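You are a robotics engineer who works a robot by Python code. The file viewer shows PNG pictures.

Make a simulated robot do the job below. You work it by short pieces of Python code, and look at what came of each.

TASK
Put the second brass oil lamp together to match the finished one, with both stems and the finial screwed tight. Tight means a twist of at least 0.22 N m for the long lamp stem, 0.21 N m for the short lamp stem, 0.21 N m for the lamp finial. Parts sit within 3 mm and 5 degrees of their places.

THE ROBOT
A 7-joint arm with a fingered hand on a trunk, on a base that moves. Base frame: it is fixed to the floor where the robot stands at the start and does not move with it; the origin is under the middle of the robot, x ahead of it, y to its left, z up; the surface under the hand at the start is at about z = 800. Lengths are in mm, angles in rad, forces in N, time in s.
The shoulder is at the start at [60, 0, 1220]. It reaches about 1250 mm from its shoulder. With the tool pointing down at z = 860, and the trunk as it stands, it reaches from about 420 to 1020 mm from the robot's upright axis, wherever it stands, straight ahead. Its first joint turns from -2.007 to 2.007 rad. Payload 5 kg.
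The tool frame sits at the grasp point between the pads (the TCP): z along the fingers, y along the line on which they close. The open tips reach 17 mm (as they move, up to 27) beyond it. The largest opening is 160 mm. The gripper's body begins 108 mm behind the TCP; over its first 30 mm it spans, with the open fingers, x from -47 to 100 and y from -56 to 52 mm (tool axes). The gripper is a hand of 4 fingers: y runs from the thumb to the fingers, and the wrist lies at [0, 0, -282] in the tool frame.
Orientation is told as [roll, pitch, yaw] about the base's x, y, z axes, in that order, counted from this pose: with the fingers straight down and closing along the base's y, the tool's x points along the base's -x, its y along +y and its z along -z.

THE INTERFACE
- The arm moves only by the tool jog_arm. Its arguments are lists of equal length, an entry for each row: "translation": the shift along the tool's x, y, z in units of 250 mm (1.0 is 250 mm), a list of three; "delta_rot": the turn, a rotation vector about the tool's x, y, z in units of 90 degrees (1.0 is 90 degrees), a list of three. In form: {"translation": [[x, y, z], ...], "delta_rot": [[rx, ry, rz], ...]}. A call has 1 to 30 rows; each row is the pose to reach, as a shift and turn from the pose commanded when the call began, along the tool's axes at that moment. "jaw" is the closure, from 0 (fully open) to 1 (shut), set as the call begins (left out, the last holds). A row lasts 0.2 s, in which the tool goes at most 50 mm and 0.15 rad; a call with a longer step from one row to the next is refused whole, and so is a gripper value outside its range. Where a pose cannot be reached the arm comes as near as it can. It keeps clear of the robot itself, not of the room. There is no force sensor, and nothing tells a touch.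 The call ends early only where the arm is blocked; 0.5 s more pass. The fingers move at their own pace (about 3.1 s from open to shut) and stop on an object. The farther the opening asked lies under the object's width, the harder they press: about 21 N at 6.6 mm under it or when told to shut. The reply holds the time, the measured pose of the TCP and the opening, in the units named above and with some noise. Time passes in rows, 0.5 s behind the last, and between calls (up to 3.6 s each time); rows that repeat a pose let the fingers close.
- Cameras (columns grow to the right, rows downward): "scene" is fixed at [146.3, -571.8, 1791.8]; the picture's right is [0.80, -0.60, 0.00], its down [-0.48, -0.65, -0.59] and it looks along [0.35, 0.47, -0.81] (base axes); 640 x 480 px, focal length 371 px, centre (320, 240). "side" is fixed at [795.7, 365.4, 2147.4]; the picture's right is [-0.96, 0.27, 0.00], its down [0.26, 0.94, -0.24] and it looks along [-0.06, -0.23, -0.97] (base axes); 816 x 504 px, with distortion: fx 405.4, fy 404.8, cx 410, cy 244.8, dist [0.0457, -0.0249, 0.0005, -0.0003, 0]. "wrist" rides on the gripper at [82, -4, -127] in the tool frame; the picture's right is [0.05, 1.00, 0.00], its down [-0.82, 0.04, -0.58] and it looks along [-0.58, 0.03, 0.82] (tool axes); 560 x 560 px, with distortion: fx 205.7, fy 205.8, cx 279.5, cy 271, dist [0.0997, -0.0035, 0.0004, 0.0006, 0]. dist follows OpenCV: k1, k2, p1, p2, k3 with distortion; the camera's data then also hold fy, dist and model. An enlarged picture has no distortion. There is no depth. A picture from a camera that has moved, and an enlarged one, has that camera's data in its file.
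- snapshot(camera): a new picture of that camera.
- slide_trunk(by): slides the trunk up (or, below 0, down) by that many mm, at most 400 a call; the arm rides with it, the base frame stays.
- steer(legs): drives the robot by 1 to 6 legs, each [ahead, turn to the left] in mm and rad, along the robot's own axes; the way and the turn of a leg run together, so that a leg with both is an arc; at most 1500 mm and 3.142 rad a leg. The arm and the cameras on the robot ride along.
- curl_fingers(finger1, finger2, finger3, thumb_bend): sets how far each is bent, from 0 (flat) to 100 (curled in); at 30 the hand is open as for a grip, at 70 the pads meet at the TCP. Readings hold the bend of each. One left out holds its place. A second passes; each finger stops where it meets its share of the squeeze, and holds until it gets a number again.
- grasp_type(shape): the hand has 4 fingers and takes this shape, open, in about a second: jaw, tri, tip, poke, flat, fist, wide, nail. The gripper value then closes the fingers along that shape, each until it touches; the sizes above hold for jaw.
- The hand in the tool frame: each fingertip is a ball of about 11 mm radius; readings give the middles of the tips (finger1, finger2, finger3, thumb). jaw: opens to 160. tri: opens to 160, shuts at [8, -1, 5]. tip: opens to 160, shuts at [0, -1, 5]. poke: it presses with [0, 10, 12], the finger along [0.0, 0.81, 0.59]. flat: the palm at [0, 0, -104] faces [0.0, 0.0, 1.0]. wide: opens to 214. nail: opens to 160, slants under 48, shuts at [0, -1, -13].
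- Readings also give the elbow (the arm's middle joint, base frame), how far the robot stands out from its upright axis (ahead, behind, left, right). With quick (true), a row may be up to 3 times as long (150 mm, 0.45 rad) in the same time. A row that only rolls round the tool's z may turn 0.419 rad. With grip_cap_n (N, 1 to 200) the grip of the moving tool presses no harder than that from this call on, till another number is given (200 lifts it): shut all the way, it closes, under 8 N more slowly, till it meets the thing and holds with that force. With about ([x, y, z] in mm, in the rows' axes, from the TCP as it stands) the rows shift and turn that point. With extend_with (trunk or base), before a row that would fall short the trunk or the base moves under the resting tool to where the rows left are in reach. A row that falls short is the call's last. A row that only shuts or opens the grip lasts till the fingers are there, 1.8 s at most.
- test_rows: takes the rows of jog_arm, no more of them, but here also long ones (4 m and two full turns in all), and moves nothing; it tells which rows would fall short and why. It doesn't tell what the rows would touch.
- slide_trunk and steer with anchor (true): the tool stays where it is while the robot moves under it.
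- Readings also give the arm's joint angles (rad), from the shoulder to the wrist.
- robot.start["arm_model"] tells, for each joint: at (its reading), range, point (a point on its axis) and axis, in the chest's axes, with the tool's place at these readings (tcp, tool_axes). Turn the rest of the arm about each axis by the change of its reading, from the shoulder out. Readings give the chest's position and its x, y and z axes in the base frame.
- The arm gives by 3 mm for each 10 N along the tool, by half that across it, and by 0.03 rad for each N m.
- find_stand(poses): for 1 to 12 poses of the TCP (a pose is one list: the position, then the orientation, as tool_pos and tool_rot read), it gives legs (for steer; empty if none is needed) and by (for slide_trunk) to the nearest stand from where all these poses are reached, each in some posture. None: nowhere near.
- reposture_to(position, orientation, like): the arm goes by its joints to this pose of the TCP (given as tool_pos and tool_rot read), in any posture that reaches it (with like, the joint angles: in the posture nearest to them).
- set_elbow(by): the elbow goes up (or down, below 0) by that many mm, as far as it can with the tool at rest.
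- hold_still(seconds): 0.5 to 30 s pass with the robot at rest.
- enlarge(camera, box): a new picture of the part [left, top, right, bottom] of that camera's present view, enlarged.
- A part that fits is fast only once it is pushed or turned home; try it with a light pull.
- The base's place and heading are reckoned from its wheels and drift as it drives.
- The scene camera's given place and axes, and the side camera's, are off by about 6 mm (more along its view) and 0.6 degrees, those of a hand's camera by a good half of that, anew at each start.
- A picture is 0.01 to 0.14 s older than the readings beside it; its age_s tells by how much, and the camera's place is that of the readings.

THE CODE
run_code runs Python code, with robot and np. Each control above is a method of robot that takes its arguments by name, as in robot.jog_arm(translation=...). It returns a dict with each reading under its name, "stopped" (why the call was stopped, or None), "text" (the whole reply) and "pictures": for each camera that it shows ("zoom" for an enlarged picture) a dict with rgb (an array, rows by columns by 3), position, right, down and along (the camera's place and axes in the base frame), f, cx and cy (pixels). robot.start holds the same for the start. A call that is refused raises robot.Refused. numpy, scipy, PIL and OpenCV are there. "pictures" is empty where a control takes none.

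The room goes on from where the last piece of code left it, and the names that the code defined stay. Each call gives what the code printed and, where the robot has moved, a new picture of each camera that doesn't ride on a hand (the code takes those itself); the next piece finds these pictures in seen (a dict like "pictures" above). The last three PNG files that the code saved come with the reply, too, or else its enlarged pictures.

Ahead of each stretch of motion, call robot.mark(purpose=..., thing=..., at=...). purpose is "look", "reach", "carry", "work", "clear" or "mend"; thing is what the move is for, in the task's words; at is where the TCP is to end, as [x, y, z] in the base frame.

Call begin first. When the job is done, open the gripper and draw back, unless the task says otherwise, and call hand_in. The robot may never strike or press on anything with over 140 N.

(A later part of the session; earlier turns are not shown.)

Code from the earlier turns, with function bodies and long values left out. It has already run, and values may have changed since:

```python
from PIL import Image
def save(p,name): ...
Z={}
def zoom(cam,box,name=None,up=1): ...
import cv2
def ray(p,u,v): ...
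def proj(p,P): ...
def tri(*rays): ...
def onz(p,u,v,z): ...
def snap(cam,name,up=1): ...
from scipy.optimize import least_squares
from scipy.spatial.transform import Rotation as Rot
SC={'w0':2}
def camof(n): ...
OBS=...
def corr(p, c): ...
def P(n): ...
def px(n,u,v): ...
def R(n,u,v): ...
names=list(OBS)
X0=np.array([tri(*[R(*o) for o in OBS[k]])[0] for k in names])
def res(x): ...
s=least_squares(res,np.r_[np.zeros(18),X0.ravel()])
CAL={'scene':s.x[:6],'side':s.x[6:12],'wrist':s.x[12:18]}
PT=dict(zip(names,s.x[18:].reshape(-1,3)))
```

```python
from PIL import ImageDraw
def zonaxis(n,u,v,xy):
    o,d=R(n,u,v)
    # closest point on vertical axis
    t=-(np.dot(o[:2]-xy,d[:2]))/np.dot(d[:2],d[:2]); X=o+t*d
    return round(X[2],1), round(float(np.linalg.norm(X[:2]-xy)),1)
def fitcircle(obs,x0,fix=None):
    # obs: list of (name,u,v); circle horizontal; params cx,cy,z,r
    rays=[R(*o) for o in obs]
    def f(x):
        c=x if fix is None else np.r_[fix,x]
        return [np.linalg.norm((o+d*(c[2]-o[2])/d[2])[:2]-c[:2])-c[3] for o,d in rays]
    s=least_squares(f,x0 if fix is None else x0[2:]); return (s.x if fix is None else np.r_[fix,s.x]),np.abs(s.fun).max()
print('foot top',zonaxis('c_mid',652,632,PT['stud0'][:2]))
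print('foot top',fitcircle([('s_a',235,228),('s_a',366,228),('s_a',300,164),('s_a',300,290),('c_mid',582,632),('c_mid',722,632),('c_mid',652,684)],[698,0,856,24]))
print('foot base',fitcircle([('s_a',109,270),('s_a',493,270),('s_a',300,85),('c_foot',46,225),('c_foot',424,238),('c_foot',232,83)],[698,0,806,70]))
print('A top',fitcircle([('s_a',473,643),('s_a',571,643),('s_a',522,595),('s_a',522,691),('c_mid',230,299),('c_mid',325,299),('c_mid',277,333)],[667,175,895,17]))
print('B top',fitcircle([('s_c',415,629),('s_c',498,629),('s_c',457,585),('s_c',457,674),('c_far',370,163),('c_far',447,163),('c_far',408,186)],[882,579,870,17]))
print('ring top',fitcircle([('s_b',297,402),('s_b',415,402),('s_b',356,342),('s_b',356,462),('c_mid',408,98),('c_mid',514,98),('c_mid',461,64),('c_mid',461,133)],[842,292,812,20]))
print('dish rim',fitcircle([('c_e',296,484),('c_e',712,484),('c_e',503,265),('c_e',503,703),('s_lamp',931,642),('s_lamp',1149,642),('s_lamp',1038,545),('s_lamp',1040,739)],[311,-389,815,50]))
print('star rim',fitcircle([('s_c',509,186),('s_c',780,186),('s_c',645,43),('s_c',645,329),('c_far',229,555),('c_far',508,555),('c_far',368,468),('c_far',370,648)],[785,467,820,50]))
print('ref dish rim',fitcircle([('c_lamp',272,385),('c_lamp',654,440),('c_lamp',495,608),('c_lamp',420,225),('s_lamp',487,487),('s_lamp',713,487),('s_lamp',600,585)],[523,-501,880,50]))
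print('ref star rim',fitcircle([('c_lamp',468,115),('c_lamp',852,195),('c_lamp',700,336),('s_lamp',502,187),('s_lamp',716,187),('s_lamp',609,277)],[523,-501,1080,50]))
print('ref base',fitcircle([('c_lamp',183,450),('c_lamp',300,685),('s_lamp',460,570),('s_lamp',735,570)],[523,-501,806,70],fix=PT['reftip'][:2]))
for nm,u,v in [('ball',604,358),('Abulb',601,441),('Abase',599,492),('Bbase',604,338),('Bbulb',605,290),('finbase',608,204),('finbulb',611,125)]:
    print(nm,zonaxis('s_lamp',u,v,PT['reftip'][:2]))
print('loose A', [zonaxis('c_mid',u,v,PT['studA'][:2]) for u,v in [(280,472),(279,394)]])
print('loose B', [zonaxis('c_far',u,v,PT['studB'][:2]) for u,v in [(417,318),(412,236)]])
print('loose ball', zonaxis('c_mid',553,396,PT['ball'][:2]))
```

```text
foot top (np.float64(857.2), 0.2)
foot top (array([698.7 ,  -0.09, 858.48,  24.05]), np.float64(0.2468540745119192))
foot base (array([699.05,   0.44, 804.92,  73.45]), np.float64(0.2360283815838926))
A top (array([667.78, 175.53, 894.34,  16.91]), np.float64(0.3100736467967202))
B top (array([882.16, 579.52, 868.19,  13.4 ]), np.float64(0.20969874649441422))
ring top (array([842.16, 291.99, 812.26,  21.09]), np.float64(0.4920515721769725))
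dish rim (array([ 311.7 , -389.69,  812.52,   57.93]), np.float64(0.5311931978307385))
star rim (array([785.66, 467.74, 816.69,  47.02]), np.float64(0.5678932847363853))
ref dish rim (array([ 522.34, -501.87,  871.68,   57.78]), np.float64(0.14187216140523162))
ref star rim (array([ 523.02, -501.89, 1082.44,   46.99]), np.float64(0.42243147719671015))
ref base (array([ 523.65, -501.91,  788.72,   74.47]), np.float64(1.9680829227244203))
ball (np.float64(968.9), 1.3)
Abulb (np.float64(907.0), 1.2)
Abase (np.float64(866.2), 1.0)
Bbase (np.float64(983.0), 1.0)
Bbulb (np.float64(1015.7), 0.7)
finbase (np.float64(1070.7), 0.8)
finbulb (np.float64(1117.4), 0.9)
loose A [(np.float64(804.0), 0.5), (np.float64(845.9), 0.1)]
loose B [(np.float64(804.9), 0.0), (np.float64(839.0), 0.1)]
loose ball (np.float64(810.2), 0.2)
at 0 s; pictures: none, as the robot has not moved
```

```python
def rectv(n,xy,z0,z1,w=40,s=4,p=None):
    p=P(n) if p is None else p
    d=np.array(xy)-p['position'][:2]; d/=np.linalg.norm(d); rt=np.array([d[1],-d[0],0])
    a,z=np.meshgrid(np.arange(-w,w,1/s),np.arange(z1,z0,-1/s))
    X=np.array([xy[0],xy[1],0])+a[...,None]*rt+z[...,None]*np.array([0,0,1])
    uv=proj(p,X.reshape(-1,3)).reshape(*a.shape,2).astype(np.float32)-0.5
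    im=cv2.remap(np.asarray(p['rgb']).astype(np.uint8),uv[...,0],uv[...,1],cv2.INTER_CUBIC)
    im=Image.fromarray(im); dr=ImageDraw.Draw(im)
    for zz in range(int(np.ceil(z0/10))*10,int(z1),10):
        y=(z1-zz)*s; dr.line([(0,y),(14,y)],fill=(255,0,0)); dr.text((16,y-5),str(zz),fill=(255,255,255)); dr.line([(w*s-3,y),(w*s+3,y)],fill=(0,255,255))
    for aa in range(-w//10*10,w,10): dr.line([((aa+w)*s,0),((aa+w)*s,10)],fill=(255,0,0))
    return im
def hcat(ims,name):
    W=sum(i.width for i in ims);H=max(i.height for i in ims); o=Image.new('RGB',(W,H)); x=0
    for i in ims: o.paste(i,(x,0)); x+=i.width
    o.save(name)
zoom('side',[352,8,488,92],'s_lampT',1.5)
hcat([rectv('c_mid',PT['studA'][:2],770,945,35,5),rectv('c_far',PT['studB'][:2],770,945,35,5),rectv('c_mid',PT['ball'][:2],770,945,35,5),rectv('c_mid',PT['ring'][:2],770,945,35,5),rectv('c_foot',PT['fintip'][:2],770,945,35,5)],'parts.png')
hcat([rectv('s_lampT',(523,-501.9),880,1170,60,4),rectv('s_lamp',(523,-501.9),700,990,80,4)],'ref.png')
```

```text
s_lampT 6.04 times; it has an f, cx and cy of its own (504, 816, 3) 2447.6 347.9 1418.2
at 0 s; pictures: s_lampT.png, parts.png, ref.png
```

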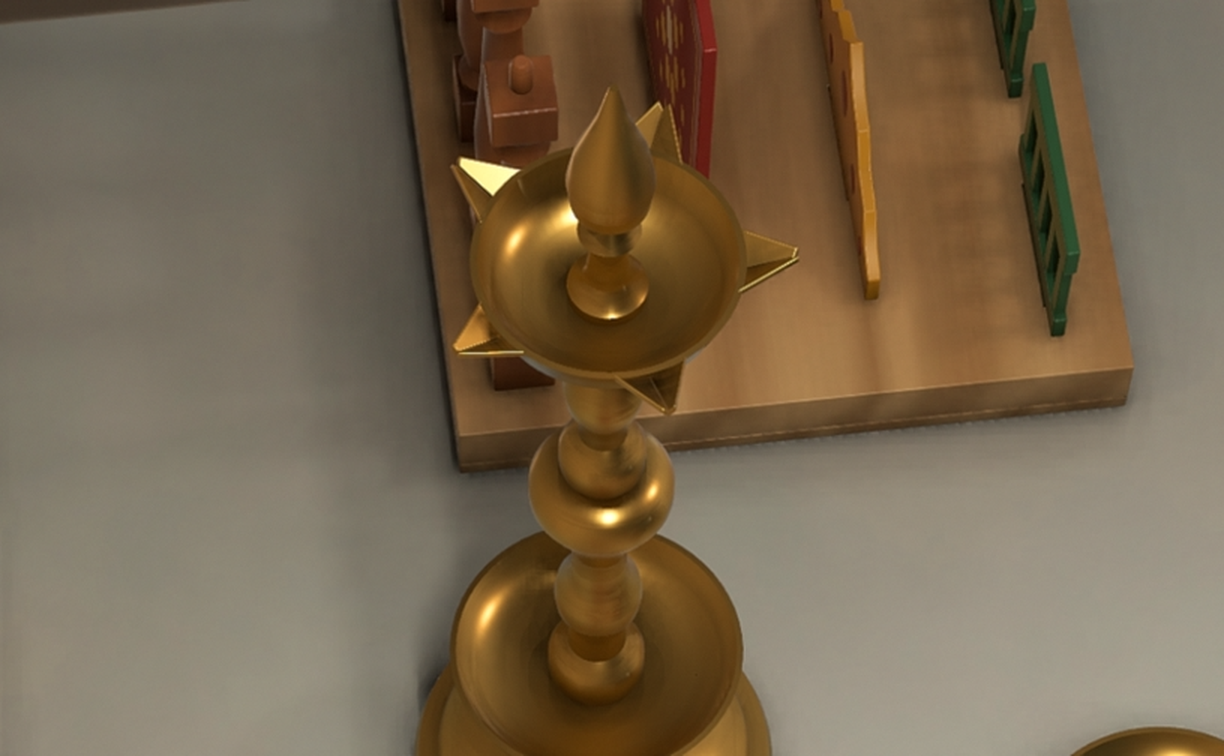

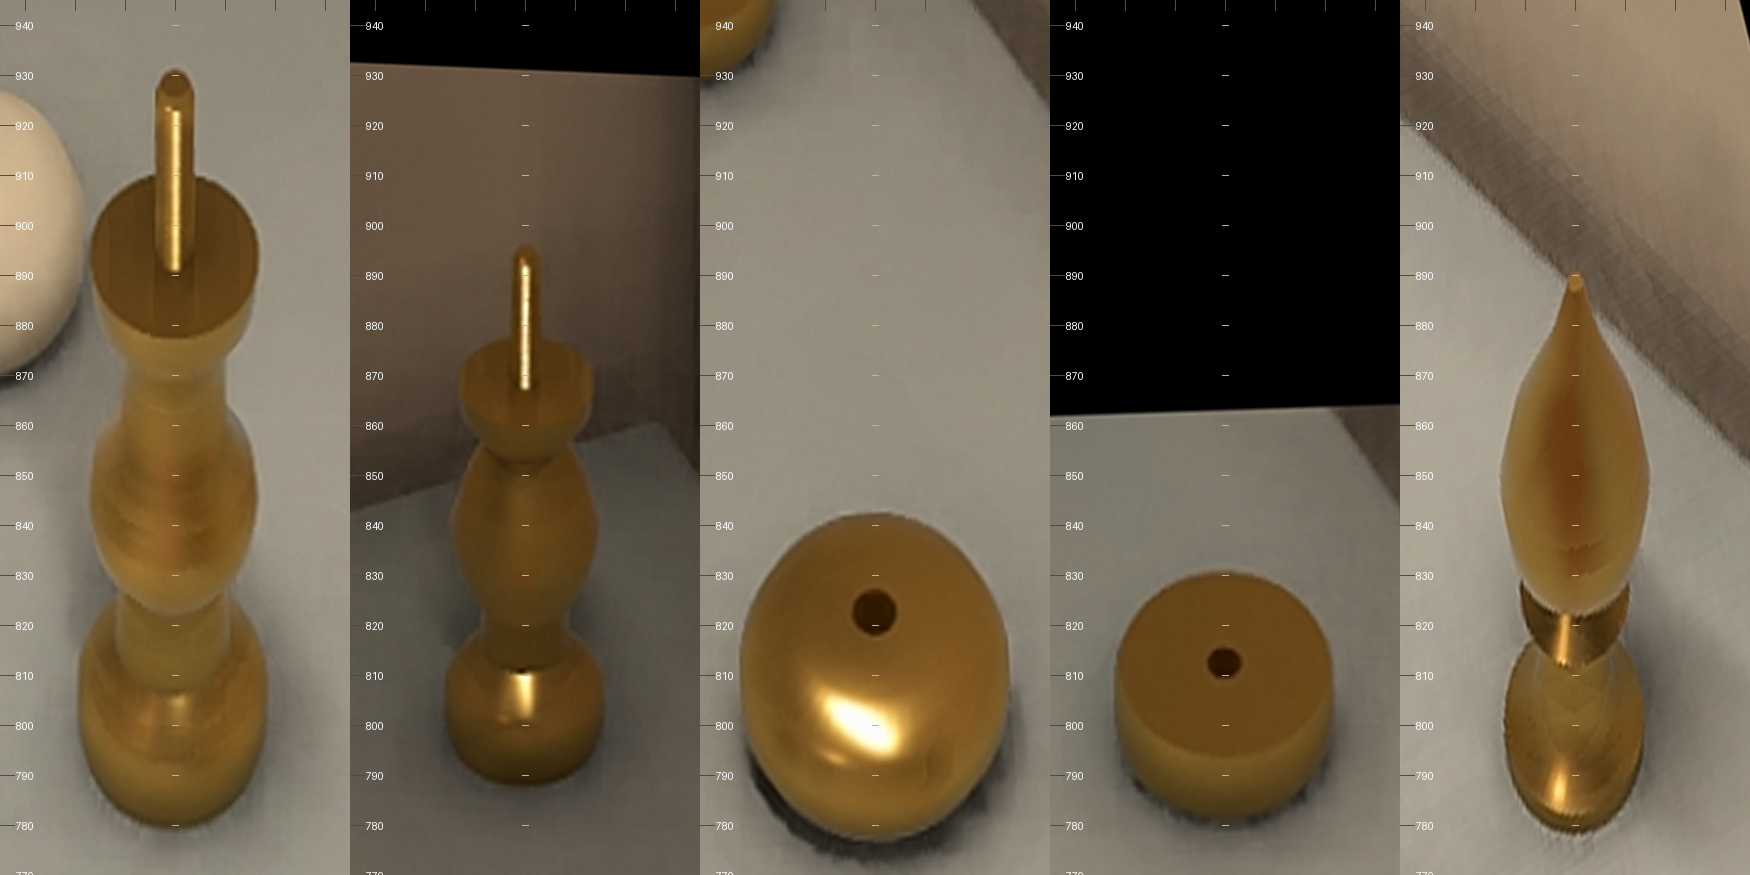

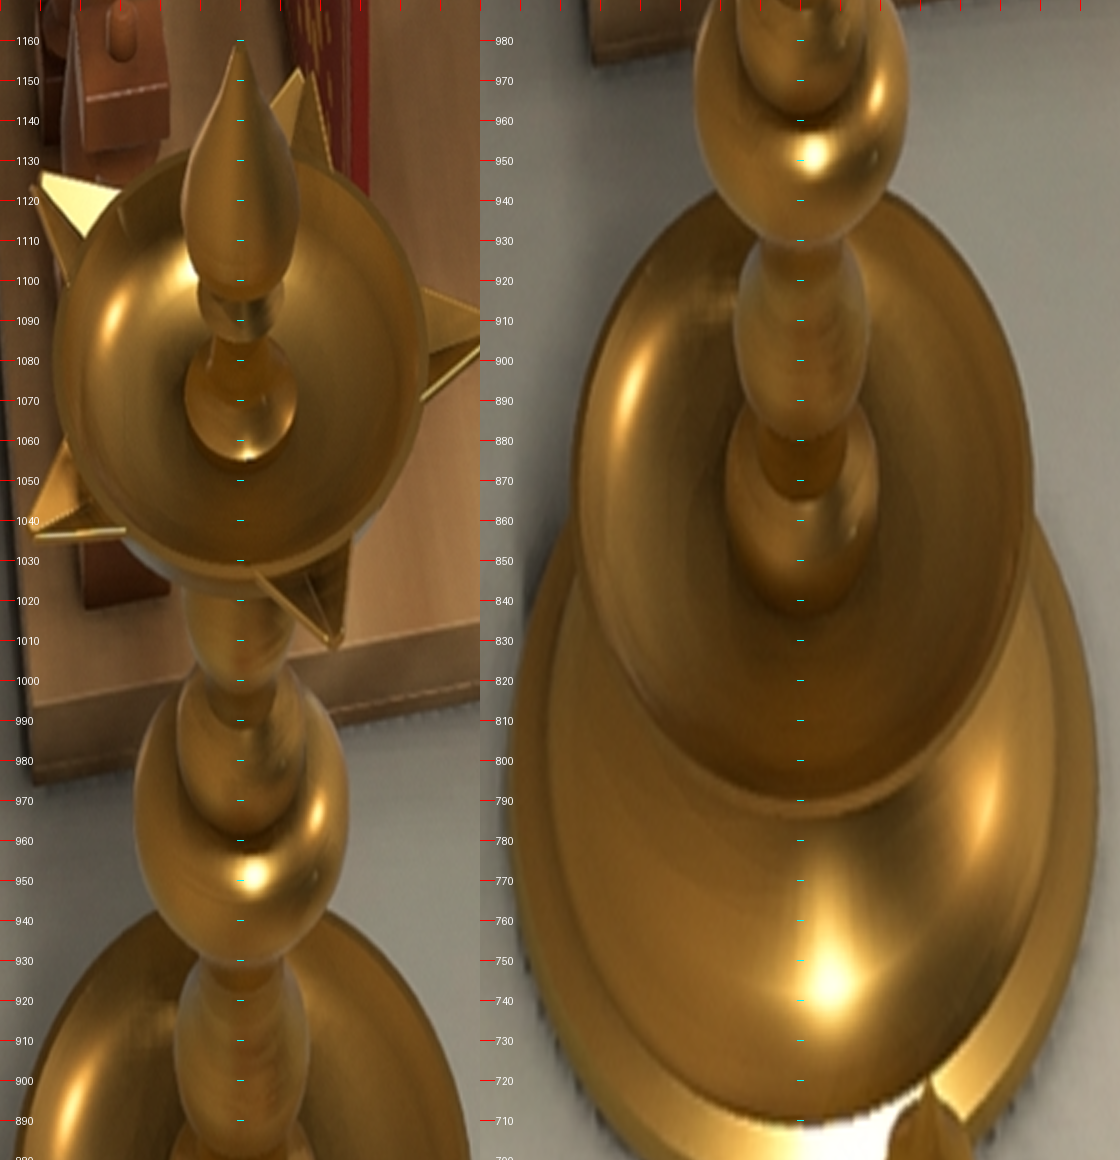

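```python
zoom('scene',[400,60,520,160],'c_sw',1.5)
zoom('side',[280,80,400,170],'s_sw',1.5)
zoom('side',[340,340,600,500],'s_corner',1.5)
```

```text
c_sw 4.80 times; it has an f, cx and cy of its own (480, 640, 3) 1780.9 -352.0 864.0
s_sw 5.63 times; it has an f, cx and cy of its own (504, 816, 3) 2281.8 799.5 922.8
s_corner 3.17 times; it has an f, cx and cy of its own (504, 816, 3) 1283.3 220.6 -296.0
at 0 s; pictures: c_sw.png, s_sw.png, s_corner.png
```

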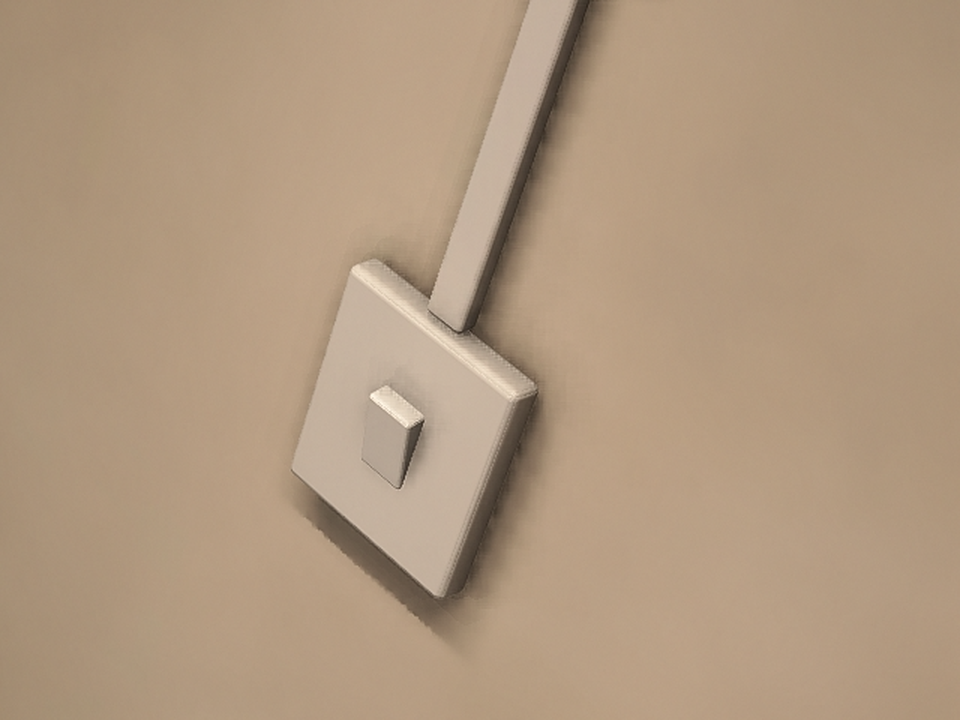

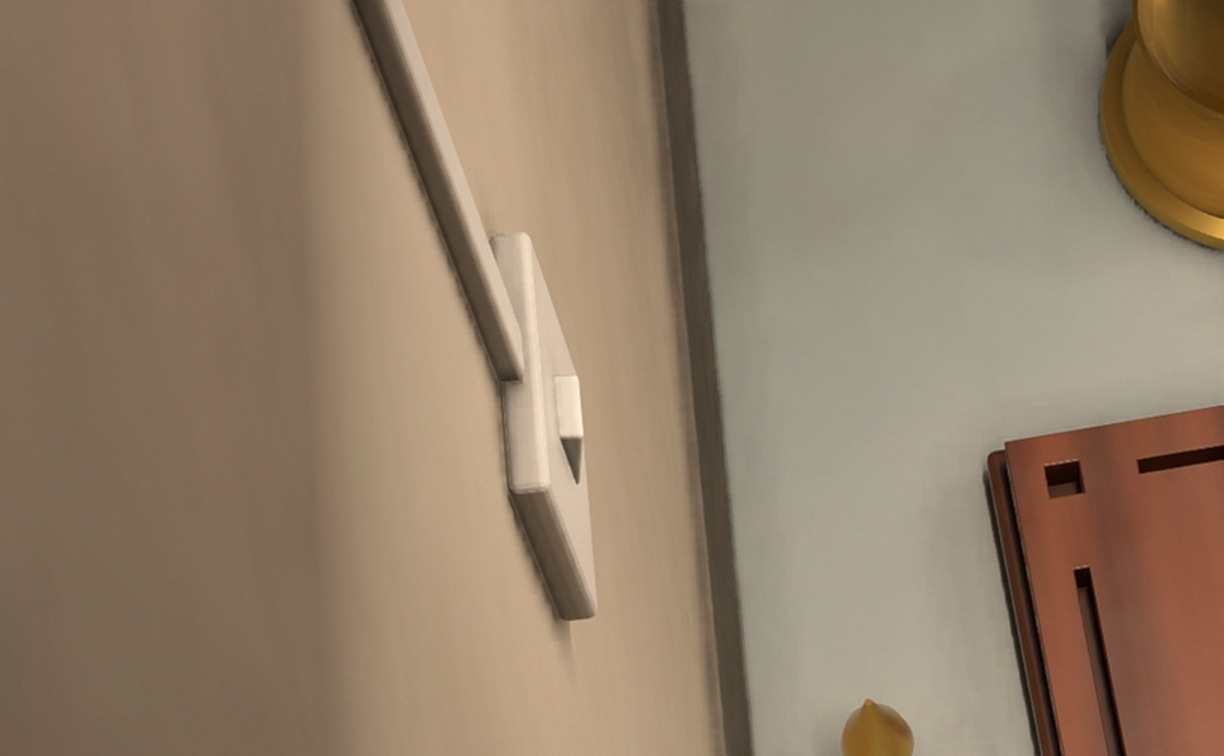

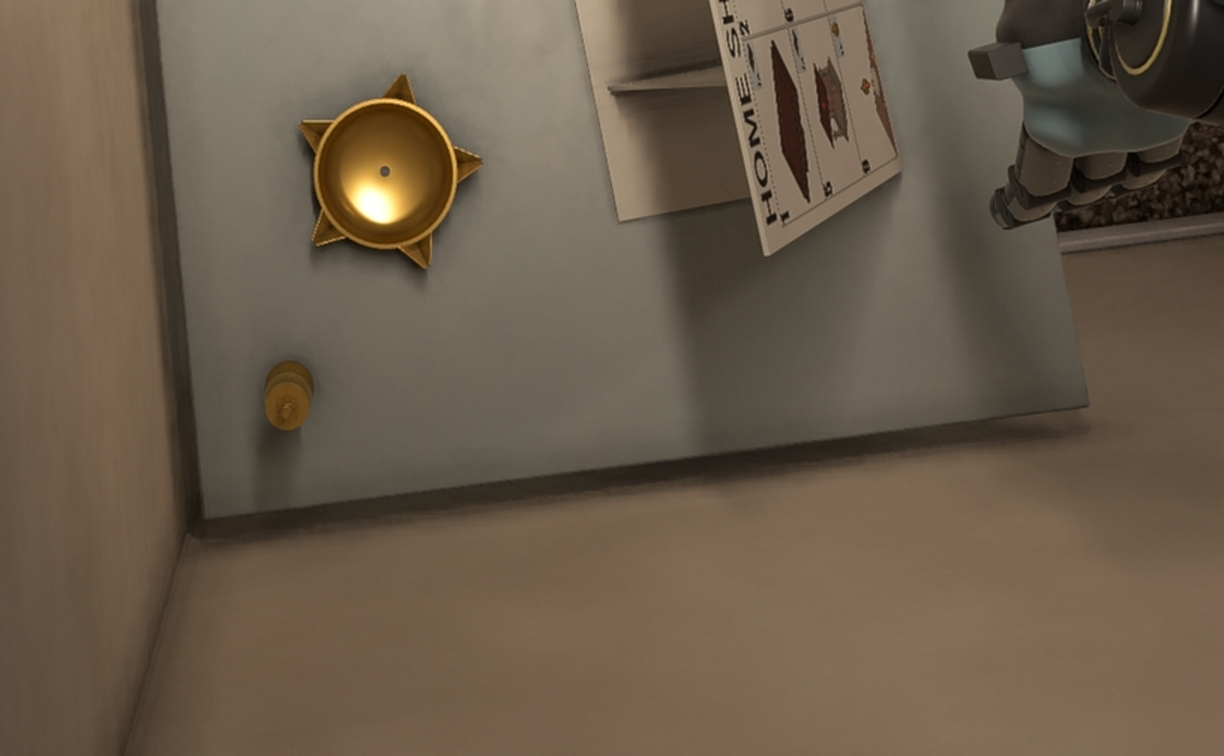

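```python
def OZ(n,u,v,z): return onz(P(n),*px(n,u,v),z)
print('sw top corner +y front',tri(R('c_sw',353,267),R('s_sw',547,489)))
print('sw top corner -y front',tri(R('c_sw',514,400),R('s_sw',526,234)))
print('sw top corner -y back',tri(R('c_sw',538,388),R('s_sw',492,238)))
print('sw bottom +y front',tri(R('c_sw',292,468),R('s_sw',595,615)))
print('rocker',tri(R('c_sw',370,396),R('s_sw',582,436)))
print('table back corner',OZ('s_corner',204,518,799),OZ('c_far',485,181,799))
print('table front corner',OZ('s_corner',1088,405,799),OZ('w0',914,305,799))
print('back edge',OZ('s_sw',683,0,799),OZ('s_sw',752,750,799))
print('front edge',OZ('s_mid',962,0,799),OZ('s_mid',1102,750,799))
print('wall corner',OZ('s_corner',187,535,799))
Z['s_full']=robot.start['pictures']['side']; SC['s_full']=1
Z['c_full']=robot.start['pictures']['scene']; SC['c_full']=1
for uv in [(660,250),(753,225),(672,375),(816,393),(523,172),(548,288),(606,240)]:
    print(uv,OZ('s_full',*uv,0),OZ('s_full',*uv,250))
Z0=robot.start
poses=[[312,-390,825,0,0,0],[699,0,900,0,0,0],[699,0,1160,0,0,0],[882,579,850,0,0,0],[786,468,825,0,0,0],[764,-231,850,0,0,0]]
print(robot.find_stand(poses=poses)['text'])
```

```text
sw top corner +y front (array([ 843.83, -121.31, 1297.29]), [0.5735493118479049, 0.573549311847939])
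sw top corner -y front (array([ 831.7 , -198.58, 1296.64]), [0.14617559217837747, 0.14617559217848278])
sw top corner -y back (array([ 841.13, -199.51, 1297.45]), [0.3183989413670289, 0.3183989413668055])
sw bottom +y front (array([ 843.54, -121.58, 1220.76]), [0.30944355427068515, 0.30944355427077164])
rocker (array([ 831.87, -149.71, 1270.36]), [0.1287198125248101, 0.1287198125246376])
table back corner [955.48 641.38 799.  ] [953.74 639.3  799.  ]
table front corner [385.21 730.32 799.  ] [385.15 728.92 799.  ]
back edge [ 758.71 -624.84  799.  ] [ 815.28 -264.97  799.  ]
front edge [ 182.96 -554.29  799.  ] [273.82   1.13 799.  ]
wall corner [968.49 648.13 799.  ]
(660, 250) [-629.82  254.85    0.  ] [-463.59  267.63  250.  ]
(753, 225) [-1163.49   258.69     0.  ] [-935.02  271.02  250.  ]
(672, 375) [-423.95  859.93    0.  ] [-281.72  802.15  250.  ]
(816, 393) [-1068.26  1124.54     0.  ] [-850.89 1035.9   250.  ]
(523, 172) [ -77.86 -368.82    0.  ] [  24.01 -283.31  250.  ]
(548, 288) [ 14.03 290.05   0.  ] [105.18 298.73 250.  ]
(606, 240) [-376.13  126.94    0.  ] [-239.47  154.64  250.  ]
legs: [[0.0, -1.571], [-225.0, 0.0], [0.0, 1.571]]
by: 0.0
at 0 s; pictures: scene, side
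```

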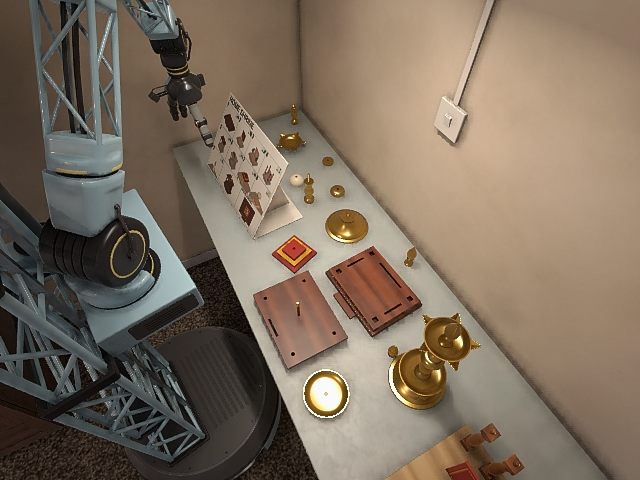

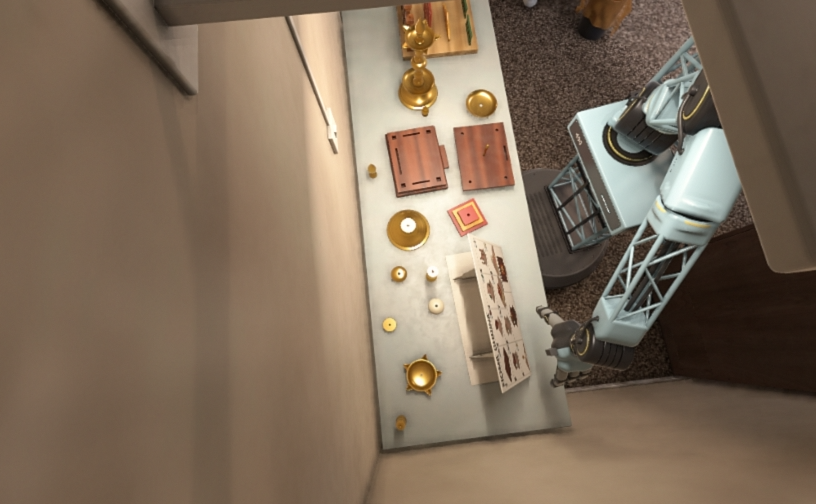

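```python
r=robot.snapshot(camera='wrist'); print(r.keys()); print(r['text'])
for i in range(4):
    p=robot.snapshot(camera='wrist')['pictures']['wrist']; print(p['position'],np.round(p['along'],4).tolist())
from scipy.interpolate import CubicSpline, PchipInterpolator
R0=np.diag([-1.,1,-1])
def RM(rpy): return Rot.from_euler('xyz',rpy).as_matrix()@R0
def RPY(M): return Rot.from_matrix(M@R0.T).as_euler('xyz')
def Rz(a): return Rot.from_rotvec([0,0,a]).as_matrix()
def RY(yaw,lean=(0,0,0)): return Rot.from_rotvec(lean).as_matrix()@Rz(yaw)@R0
# state: [x,y,z,yaw,leanx,leany]  (lean = rotation vector about base x,y applied after the yaw)
CMD=np.array([433.9,469.2,1042.2,0,0,0.])
def SM(s): return RY(s[3],(s[4],s[5],0))
def st(p,yaw=None,lean=None):
    return np.r_[p,CMD[3] if yaw is None else yaw,CMD[4:6] if lean is None else lean]
def path(wps,v=45,w=0.14,start=None,ramp=2.5,vend=None):
    W=np.array([CMD if start is None else start]+[np.array(x,float) for x in wps])
    d=np.maximum(np.linalg.norm(np.diff(W[:,:3],axis=0),axis=1)/v,np.linalg.norm(np.diff(W[:,3:],axis=0),axis=1)/w)
    t=np.r_[0,np.cumsum(np.maximum(d,1e-3))]
    sp=PchipInterpolator(t,W) if len(W)>2 else (lambda q: W[0]+np.outer(np.atleast_1d(q)/t[-1],W[1]-W[0]))
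    q=np.linspace(0,t[-1],800); D=sp(q)
    ds=np.maximum(np.linalg.norm(np.diff(D[:,:3],axis=0),axis=1)/v,np.linalg.norm(np.diff(D[:,3:],axis=0),axis=1)/w)
    S=np.r_[0,np.cumsum(ds+1e-9)]; L=S[-1]
    n=max(1,int(np.ceil(L)))
    while True:
        k=np.arange(n)+0.5; sp_=np.minimum(1,np.minimum(k/ramp,(n-k)/ramp)+0.1)
        if sp_.sum()>=L: break
        n+=1
    sq=np.cumsum(sp_)/sp_.sum()*L
    return [np.array(x) for x in sp(np.interp(sq,S,q))]
def rows(states,start=None):
    c=CMD if start is None else start; M=SM(c)
    T=[(M.T@(s[:3]-c[:3])/250).tolist() for s in states]
    Rv=[(Rot.from_matrix(M.T@SM(s)).as_rotvec()/(np.pi/2)).tolist() for s in states]
    return dict(translation=T,delta_rot=Rv)
LOG=[]
def show(r):
    global LAST
    LAST=r; LOG.append((CMD.copy(),{k:v for k,v in r.items() if k!='pictures'}))
    e=np.array(r['tool_pos'])-CMD[:3]; er=Rot.from_matrix(RM(r['tool_rot'])@SM(CMD).T).as_rotvec()
    print('t',r['clock'],'pos',r['tool_pos'],'rot',r['tool_rot'],'err',e,np.round(er*1000,1),'w',r['gripper_width'],'stop',r['stopped'])
    print('  tips',r['fingertips'],'bend',r['bend']); print('  q',r['joint angles'],'elbow',r['elbow'],'chest',r['chest position'])
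def go(states,**kw):
    global CMD
    assert len(states)<=30,len(states)
    r=robot.jog_arm(**rows(states),**kw); CMD=np.array(states[-1]); show(r)
    if r['stopped']: print(r['text'])
    return r
def test(states,start=None): print(len(states),robot.test_rows(**rows(states,start))['text'])
YW=-1.73
S1=path([st([480,200,1110],-0.4),st([470,-120,1060],-1.1),st([330,-380,950],YW)],v=48)
print(np.array(S1)[:,:4]); test(S1)
```

```text
dict_keys(['stopped', 'text', 'taken', 'pictures'])
taken
[ 351.1  464.4 1169.1] [0.577, 0.0284, -0.8163]
[ 351.1  464.4 1169.1] [0.577, 0.0284, -0.8163]
[ 351.1  464.4 1169.1] [0.577, 0.0284, -0.8163]
[ 351.1  464.4 1169.1] [0.577, 0.0284, -0.8163]
[[ 437.22  456.83 1047.69   -0.01]
 [ 444.88  427.68 1059.94   -0.05]
 [ 455.32  385.27 1075.81   -0.11]
 [ 464.7   341.82 1089.35   -0.17]
 [ 472.4   297.26 1100.     -0.24]
 [ 477.74  251.67 1107.09   -0.31]
 [ 479.97  205.37 1109.97   -0.39]
 [ 479.82  158.92 1108.73   -0.48]
 [ 479.2   112.63 1104.71   -0.57]
 [ 478.19   66.58 1098.55   -0.67]
 [ 476.81   20.79 1090.74   -0.77]
 [ 475.06  -24.75 1081.68   -0.88]
 [ 472.9   -70.09 1071.7    -0.98]
 [ 470.3  -115.27 1061.13   -1.09]
 [ 463.97 -159.71 1049.36   -1.19]
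 [ 450.39 -201.9  1035.54   -1.29]
 [ 431.53 -241.5  1020.25   -1.39]
 [ 409.03 -278.72 1003.9    -1.48]
 [ 384.07 -313.93  986.69   -1.56]
 [ 357.51 -347.56  968.72   -1.65]
 [ 338.32 -370.37  955.69   -1.71]
 [ 330.   -380.    950.     -1.73]]
22 every row is in reach
fingertips at the last pose, as now bent (base frame): [[423.0, -365.0, 942.0], [418.0, -394.0, 942.0], [413.0, -424.0, 942.0], [238.0, -365.0, 945.0]]
at 0 s; pictures: scene, side
```

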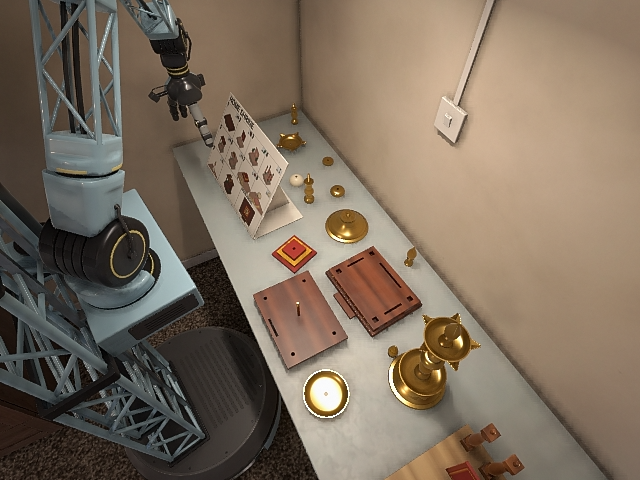

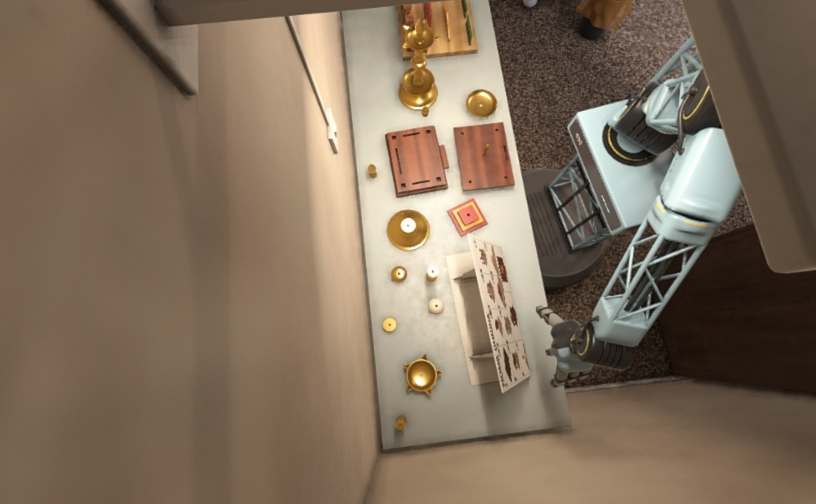

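```python
robot.mark(purpose='reach',thing='lamp drip dish',at=[312,-390,930])
S1=path([st([470,200,1130],-0.4),st([460,-110,1085],-1.1),st([312,-390,930],YW)],v=48)
r=go(S1,jaw=0.14)
WP={}
def wsnap(name,up=2):
    p=snap('wrist',name,up); SC[name]=up; WP[name]=(CMD.copy(),LAST); return p
def wzoom(name,box,up=2):
    p=zoom('wrist',box,name,up); SC[name]=up; WP[name]=(CMD.copy(),LAST); return p
wsnap('w1')
```

```text
t 5.1 pos [311.6, -389.0, 928.7] rot [0.002, 0.003, -1.729] err [-0.4  1.  -1.3] [ 2.6 -2.4  1. ] w 135.7 stop None
  tips [[30.6, 79.3, 6.7], [-0.1, 78.9, 6.5], [-30.1, 79.4, 7.4], [-0.3, -81.0, 4.9]] bend [36.0, 36.0, 36.0, 36.0]
  q [0.801, 0.52, -0.223, 2.32, 0.353, 0.335, -1.171] elbow [251.9, -211.8, 1634.4] chest [-0.2, -0.2, 1220.4]
at 5 s; pictures: scene, side, w1.png
```

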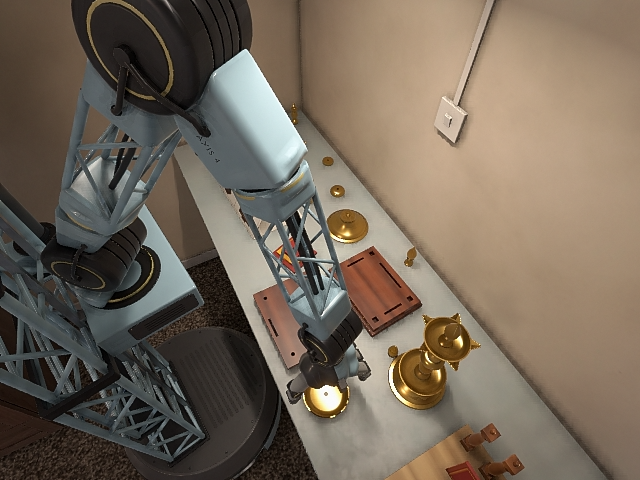

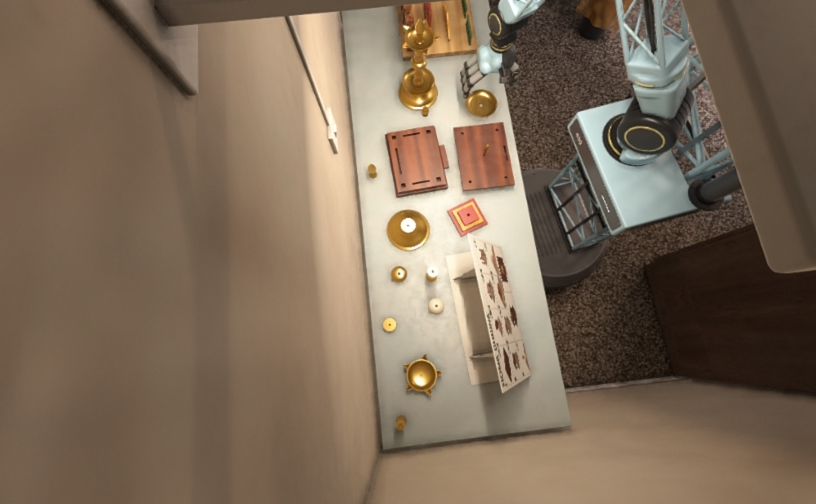

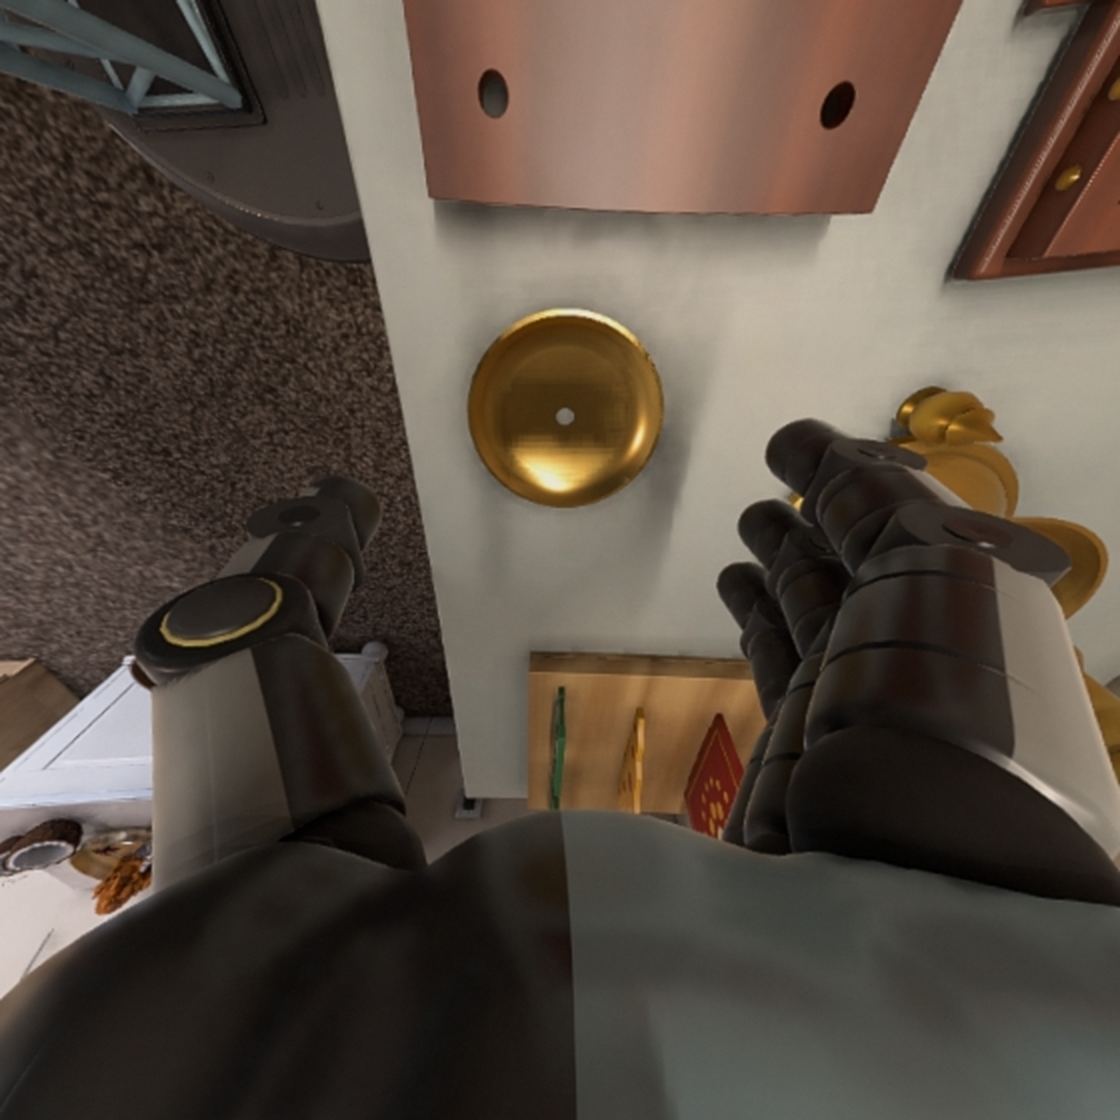

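```python
wzoom('w1a',[223,146,343,266],1.5)
wzoom('w1b',[220,0,450,130],2)
wzoom('w1c',[420,100,560,240],1.5)
for k in ['dish','h3','h4','smalltip']: print(k,proj(P('w1'),PT[k])*2)
```

```text
w1a 4.71 times; it has an f, cx and cy of its own (560, 560, 3) 968.1 263.9 576.0
w1b 2.63 times; it has an f, cx and cy of its own (560, 560, 3) 541.9 149.6 668.6
w1c 4.34 times; it has an f, cx and cy of its own (560, 560, 3) 892.9 -533.1 678.5
dish [[558.97 413.32]]
h3 [[826.14 101.16]]
h4 [[482.63  86.1 ]]
smalltip [[990.42 435.69]]
at 5 s; pictures: w1a.png, w1b.png, w1c.png
```

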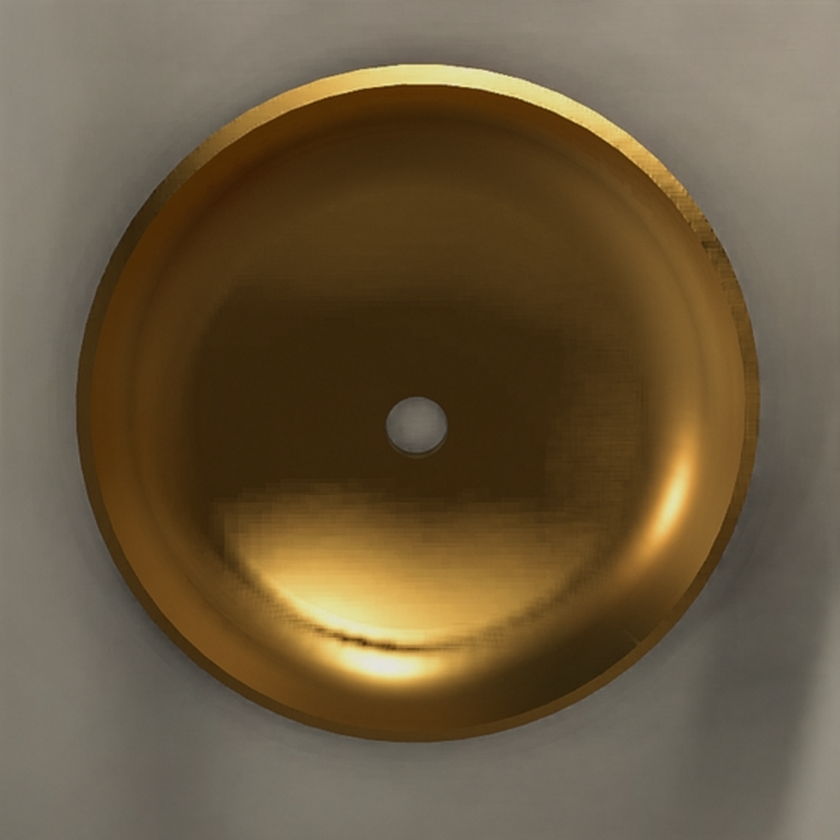

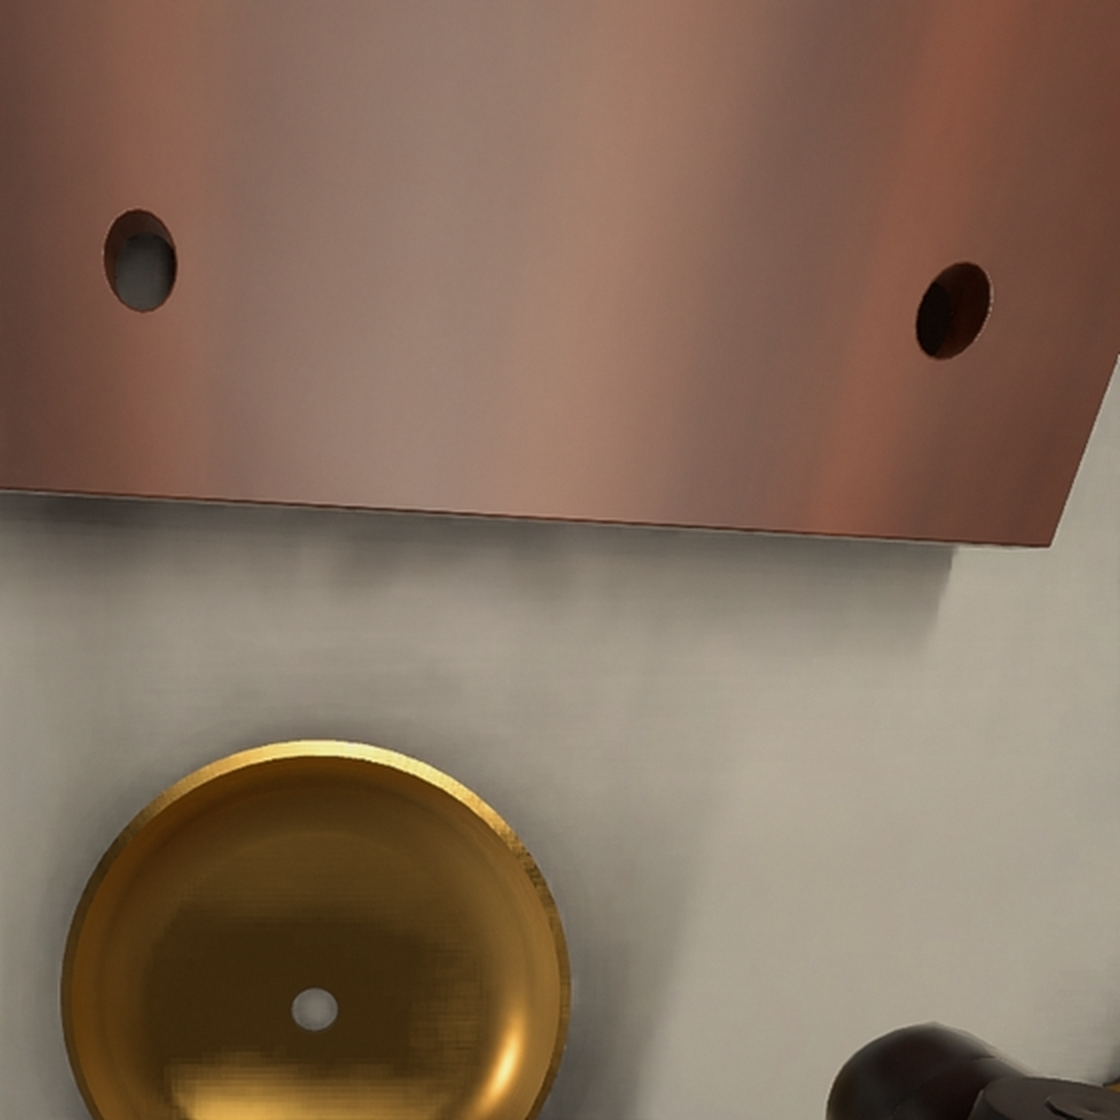

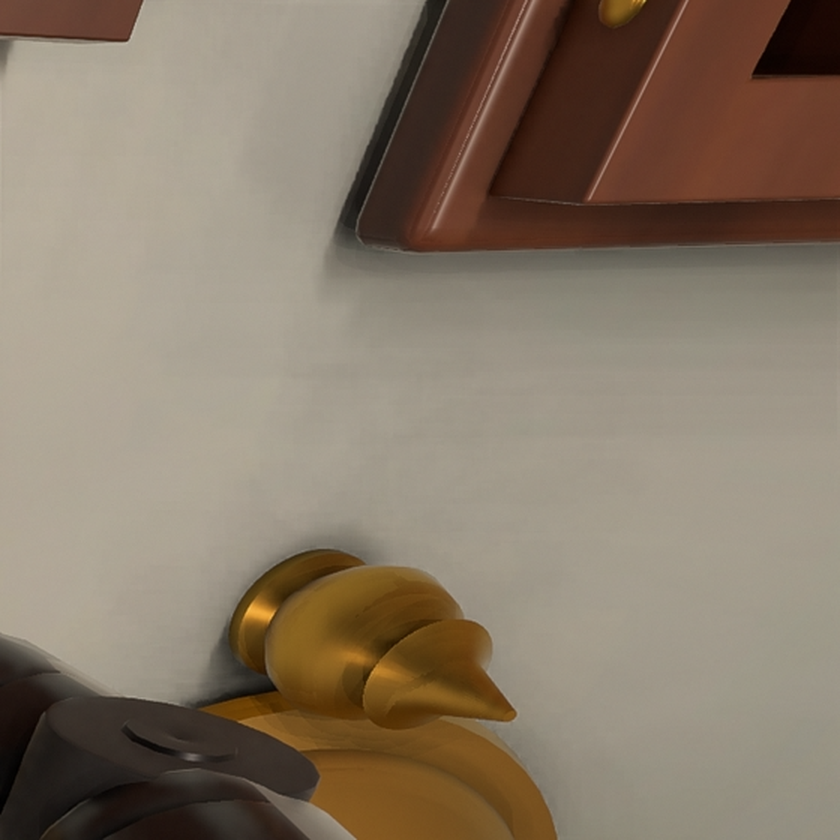

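```python
OBS['dish'].append(('w1a',417,425))
OBS['h4'].append(('w1b',140,261)); OBS['h3'].append(('w1b',954,311))
OBS['smalltip'].append(('w1c',513,715))
import re
def grp(n): return re.match(r'w\d+',n).group(0)
WN={}
def camP(n,c,wn):
    if camof(n)=='wrist':
        p=Z[n]; d=wn.get(grp(n),np.zeros(6))
        # reading noise: shift and a turn about the TCP (base axes)
        tcp=np.array(WP[n][1]['tool_pos']) if n in WP else np.array(robot.start['tool_pos'])
        Rn=Rot.from_rotvec(d[3:]/1000).as_matrix(); q=dict(p)
        q['position']=tcp+d[:3]+Rn@(p['position']-tcp)
        for k in ['right','down','along']: q[k]=Rn@p[k]
        return corr(q,c['wrist'])
    return corr(Z[n],c[camof(n)])
def P(n): return camP(n,CAL,WN)
EXTRA=[]
def BA(verbose=True):
    global CAL,PT,WN,COV
    names=list(OBS); gs=sorted({grp(o[0]) for k in names for o in OBS[k] if camof(o[0])=='wrist'})
    X0=np.array([PT[k] if k in PT else tri(*[R(*o) for o in OBS[k]])[0] for k in names])
    ng=len(gs)*6
    def res(x):
        c={'scene':x[:6],'side':x[6:12],'wrist':x[12:18]}; wn=dict(zip(gs,x[18:18+ng].reshape(-1,6))); X=x[18+ng:].reshape(-1,3); out=[]; cache={}
        for k,Xi in zip(names,X):
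            for n,u,v in OBS[k]:
                if n not in cache: cache[n]=camP(n,c,wn)
                e=proj(cache[n],Xi)[0]-np.array(px(n,u,v))
                out+=list(e/(1.5 if k.startswith('card') else 0.8))
        out+=list(x[:6]/[4,4,7,.4,.4,.4])+list(x[6:12]/[4,4,7,.4,.4,.4])+list(x[12:18]/[2.5,2.5,4,.25,.25,.25])
        out+=list((x[18:18+ng].reshape(-1,6)/[.4,.4,.4,1.5,1.5,1.5]).ravel())
        D=dict(zip(names,X)); zs=np.array([D[k][2] for k in ['h1','h2','h3','h4']]); out+=list((zs-zs.mean())/0.3)
        out+=[(D['cardTN'][2]-D['cardTF'][2])/0.7,(D['cardBN'][2]-D['cardBF'][2])/0.7,(D['dish'][2]-D['star'][2])/1.5,(D['cardbase'][2]-D['dish'][2])/2]
        for f in EXTRA: out+=list(f(D,c,wn))
        return np.array(out)
    x0=np.r_[CAL['scene'],CAL['side'],CAL['wrist'],np.concatenate([WN.get(g,np.zeros(6)) for g in gs]),X0.ravel()]
    s=least_squares(res,x0,x_scale='jac')
    CAL={'scene':s.x[:6],'side':s.x[6:12],'wrist':s.x[12:18]}; WN=dict(zip(gs,s.x[18:18+ng].reshape(-1,6)))
    PT.update(dict(zip(names,s.x[18+ng:].reshape(-1,3))))
    sd=np.sqrt(np.diag(np.linalg.inv(s.jac.T@s.jac))); SD=dict(zip(names,sd[18+ng:].reshape(-1,3)))
    print(CAL,'sd wrist',sd[12:18],'cost',round(s.cost,1),'n',len(s.fun)-len(s.x))
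    if verbose:
        print(WN)
        for k in names: print(k,PT[k],SD[k],np.round([np.linalg.norm(np.cross(PT[k]-R(*o)[0],R(*o)[1])) for o in OBS[k]],2))
BA()
print(fitcircle([('c_e',296,484),('c_e',712,484),('c_e',503,265),('c_e',503,703),('s_lamp',931,642),('s_lamp',1149,642),('s_lamp',1038,545),('s_lamp',1040,739),('w1a',76,402),('w1a',759,404),('w1a',418,64),('w1a',417,742)],[311,-389,815,50]))
```

```text
{'scene': array([ 3.46, -2.02, -1.14,  0.21,  0.38, -0.28]), 'side': array([ 0.04,  0.12,  2.96, -0.02, -0.06, -0.07]), 'wrist': array([-1.08, -0.56, -0.38, -0.02, -0.17,  0.06])} sd wrist [1.62 1.87 2.97 0.21 0.17 0.17] cost 6.0 n 43
{'w0': array([-0.01,  0.  ,  0.03,  0.02, -0.01, -0.13]), 'w1': array([-0.03,  0.01, -0.04, -0.03,  0.2 , -0.15])}
reftip [ 525.58 -504.38 1157.43] [2.14 2.49 2.83] [0.01 0.03]
smalltip [ 522.4  -415.83  849.83] [2.18 2.34 3.41] [0.15 0.17 0.01]
fintip [ 766.45 -233.19  888.65] [2.77 2.33 3.32] [0.04 0.14]
h1 [ 450.53 -103.73  830.  ] [1.77 1.53 3.52] [0.03 0.09]
h2 [327.83 -84.59 829.99] [1.42 1.34 3.53] [0.02 0.06]
h3 [ 422.65 -286.01  829.97] [1.81 1.84 3.52] [0.14 0.2  0.04]
h4 [ 299.72 -266.96  829.99] [1.46 1.64 3.53] [0.14 0.24 0.04]
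rod [ 375.34 -185.39  904.76] [1.52 1.55 3.39] [0.   0.01]
dish [ 313.88 -392.77  799.99] [1.65 2.07 3.67] [0.05 0.35 0.06]
stud0 [700.71  -2.29 871.89] [2.51 1.86 3.36] [0.17 0.2 ]
ball [771.91 139.4  821.83] [2.86 1.99 3.57] [0.02 0.02]
studA [669.4  173.88 927.39] [2.42 1.75 3.3 ] [0. 0.]
white [683.17 274.16 827.98] [2.65 1.91 3.65] [0.03 0.02]
ring [844.03 290.45 811.31] [3.23 2.26 3.74] [0.04 0.03]
star [786.95 466.36 800.64] [3.22 2.49 3.86] [0.06 0.04]
studB [883.46 578.22 892.86] [3.58 2.93 3.81] [0.12 0.1 ]
cardTN [ 563.75  123.28 1063.82] [1.98 1.59 3.09] [0.2  0.18]
cardTF [ 604.98  540.95 1063.83] [2.61 2.32 3.14] [0.18 0.25 0.35]
cardBF [455.5  556.5  803.52] [2.44 2.38 3.92] [1.15 2.17 0.31]
cardBN [413.51 138.17 804.01] [1.76 1.37 3.86] [0.77 0.82 0.59]
cardbase [604.61 119.28 799.96] [2.38 1.75 3.74] [0.17 0.18]
(array([ 313.69, -392.88,  811.89,   58.03]), np.float64(0.6197422494893061))
at 5 s; pictures: none, as the robot has not moved
```

```python
def tipsW(r=None):
    r=LAST if r is None else r
    return np.array(r['tool_pos'])+np.array(r['fingertips'])@RM(r['tool_rot']).T
def overlay(n,balls=(),circles=(),pts=(),name=None):
    p=P(n); s=SC.get(n,1.5)
    im=Image.fromarray(np.asarray(p['rgb']).astype(np.uint8)); im=im.resize((int(im.width*s),int(im.height*s)),Image.LANCZOS); dr=ImageDraw.Draw(im)
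    a=np.linspace(0,2*np.pi,48,endpoint=False)
    def dots(X,col):
        for u,v in proj(p,X)*s-0.5: dr.ellipse([u-1,v-1,u+1,v+1],fill=col)
    for c,rad in balls:
        d=np.array(c)-p['position']; L=np.linalg.norm(d); d/=L; e1=np.cross(d,[0.1,0.3,1]); e1/=np.linalg.norm(e1); e2=np.cross(d,e1)
        rr=rad*L/np.sqrt(L*L-rad*rad)
        dots(np.array(c)+rr*(np.outer(np.cos(a),e1)+np.outer(np.sin(a),e2)),(0,255,0))
    for c in circles:
        dots(np.array(c[:3])+c[3]*np.stack([np.cos(a),np.sin(a),0*a],1),(0,255,255))
    for X in pts:
        u,v=proj(p,X)[0]*s-0.5; dr.line([u-6,v,u+6,v],fill=(255,0,0)); dr.line([u,v-6,u,v+6],fill=(255,0,0))
    im.save((name or n)+'.png')
wzoom('w1d',[340,195,470,325],2); wzoom('w1e',[110,215,210,315],1.5)
zoom('side',[430,20,566,104],'s_h1',1.5)
B=[(t,11) for t in tipsW()]
for n in ['w1d','w1e','s_h1']: overlay(n,balls=B)
```

```text
w1d 4.39 times; it has an f, cx and cy of its own (560, 560, 3) 903.0 -239.3 326.6
w1e 5.70 times; it has an f, cx and cy of its own (560, 560, 3) 1171.9 930.9 313.4
s_h1 6.06 times; it has an f, cx and cy of its own (504, 816, 3) 2455.0 -120.0 1349.2
at 5 s; pictures: w1d.png, w1e.png, s_h1.png
```

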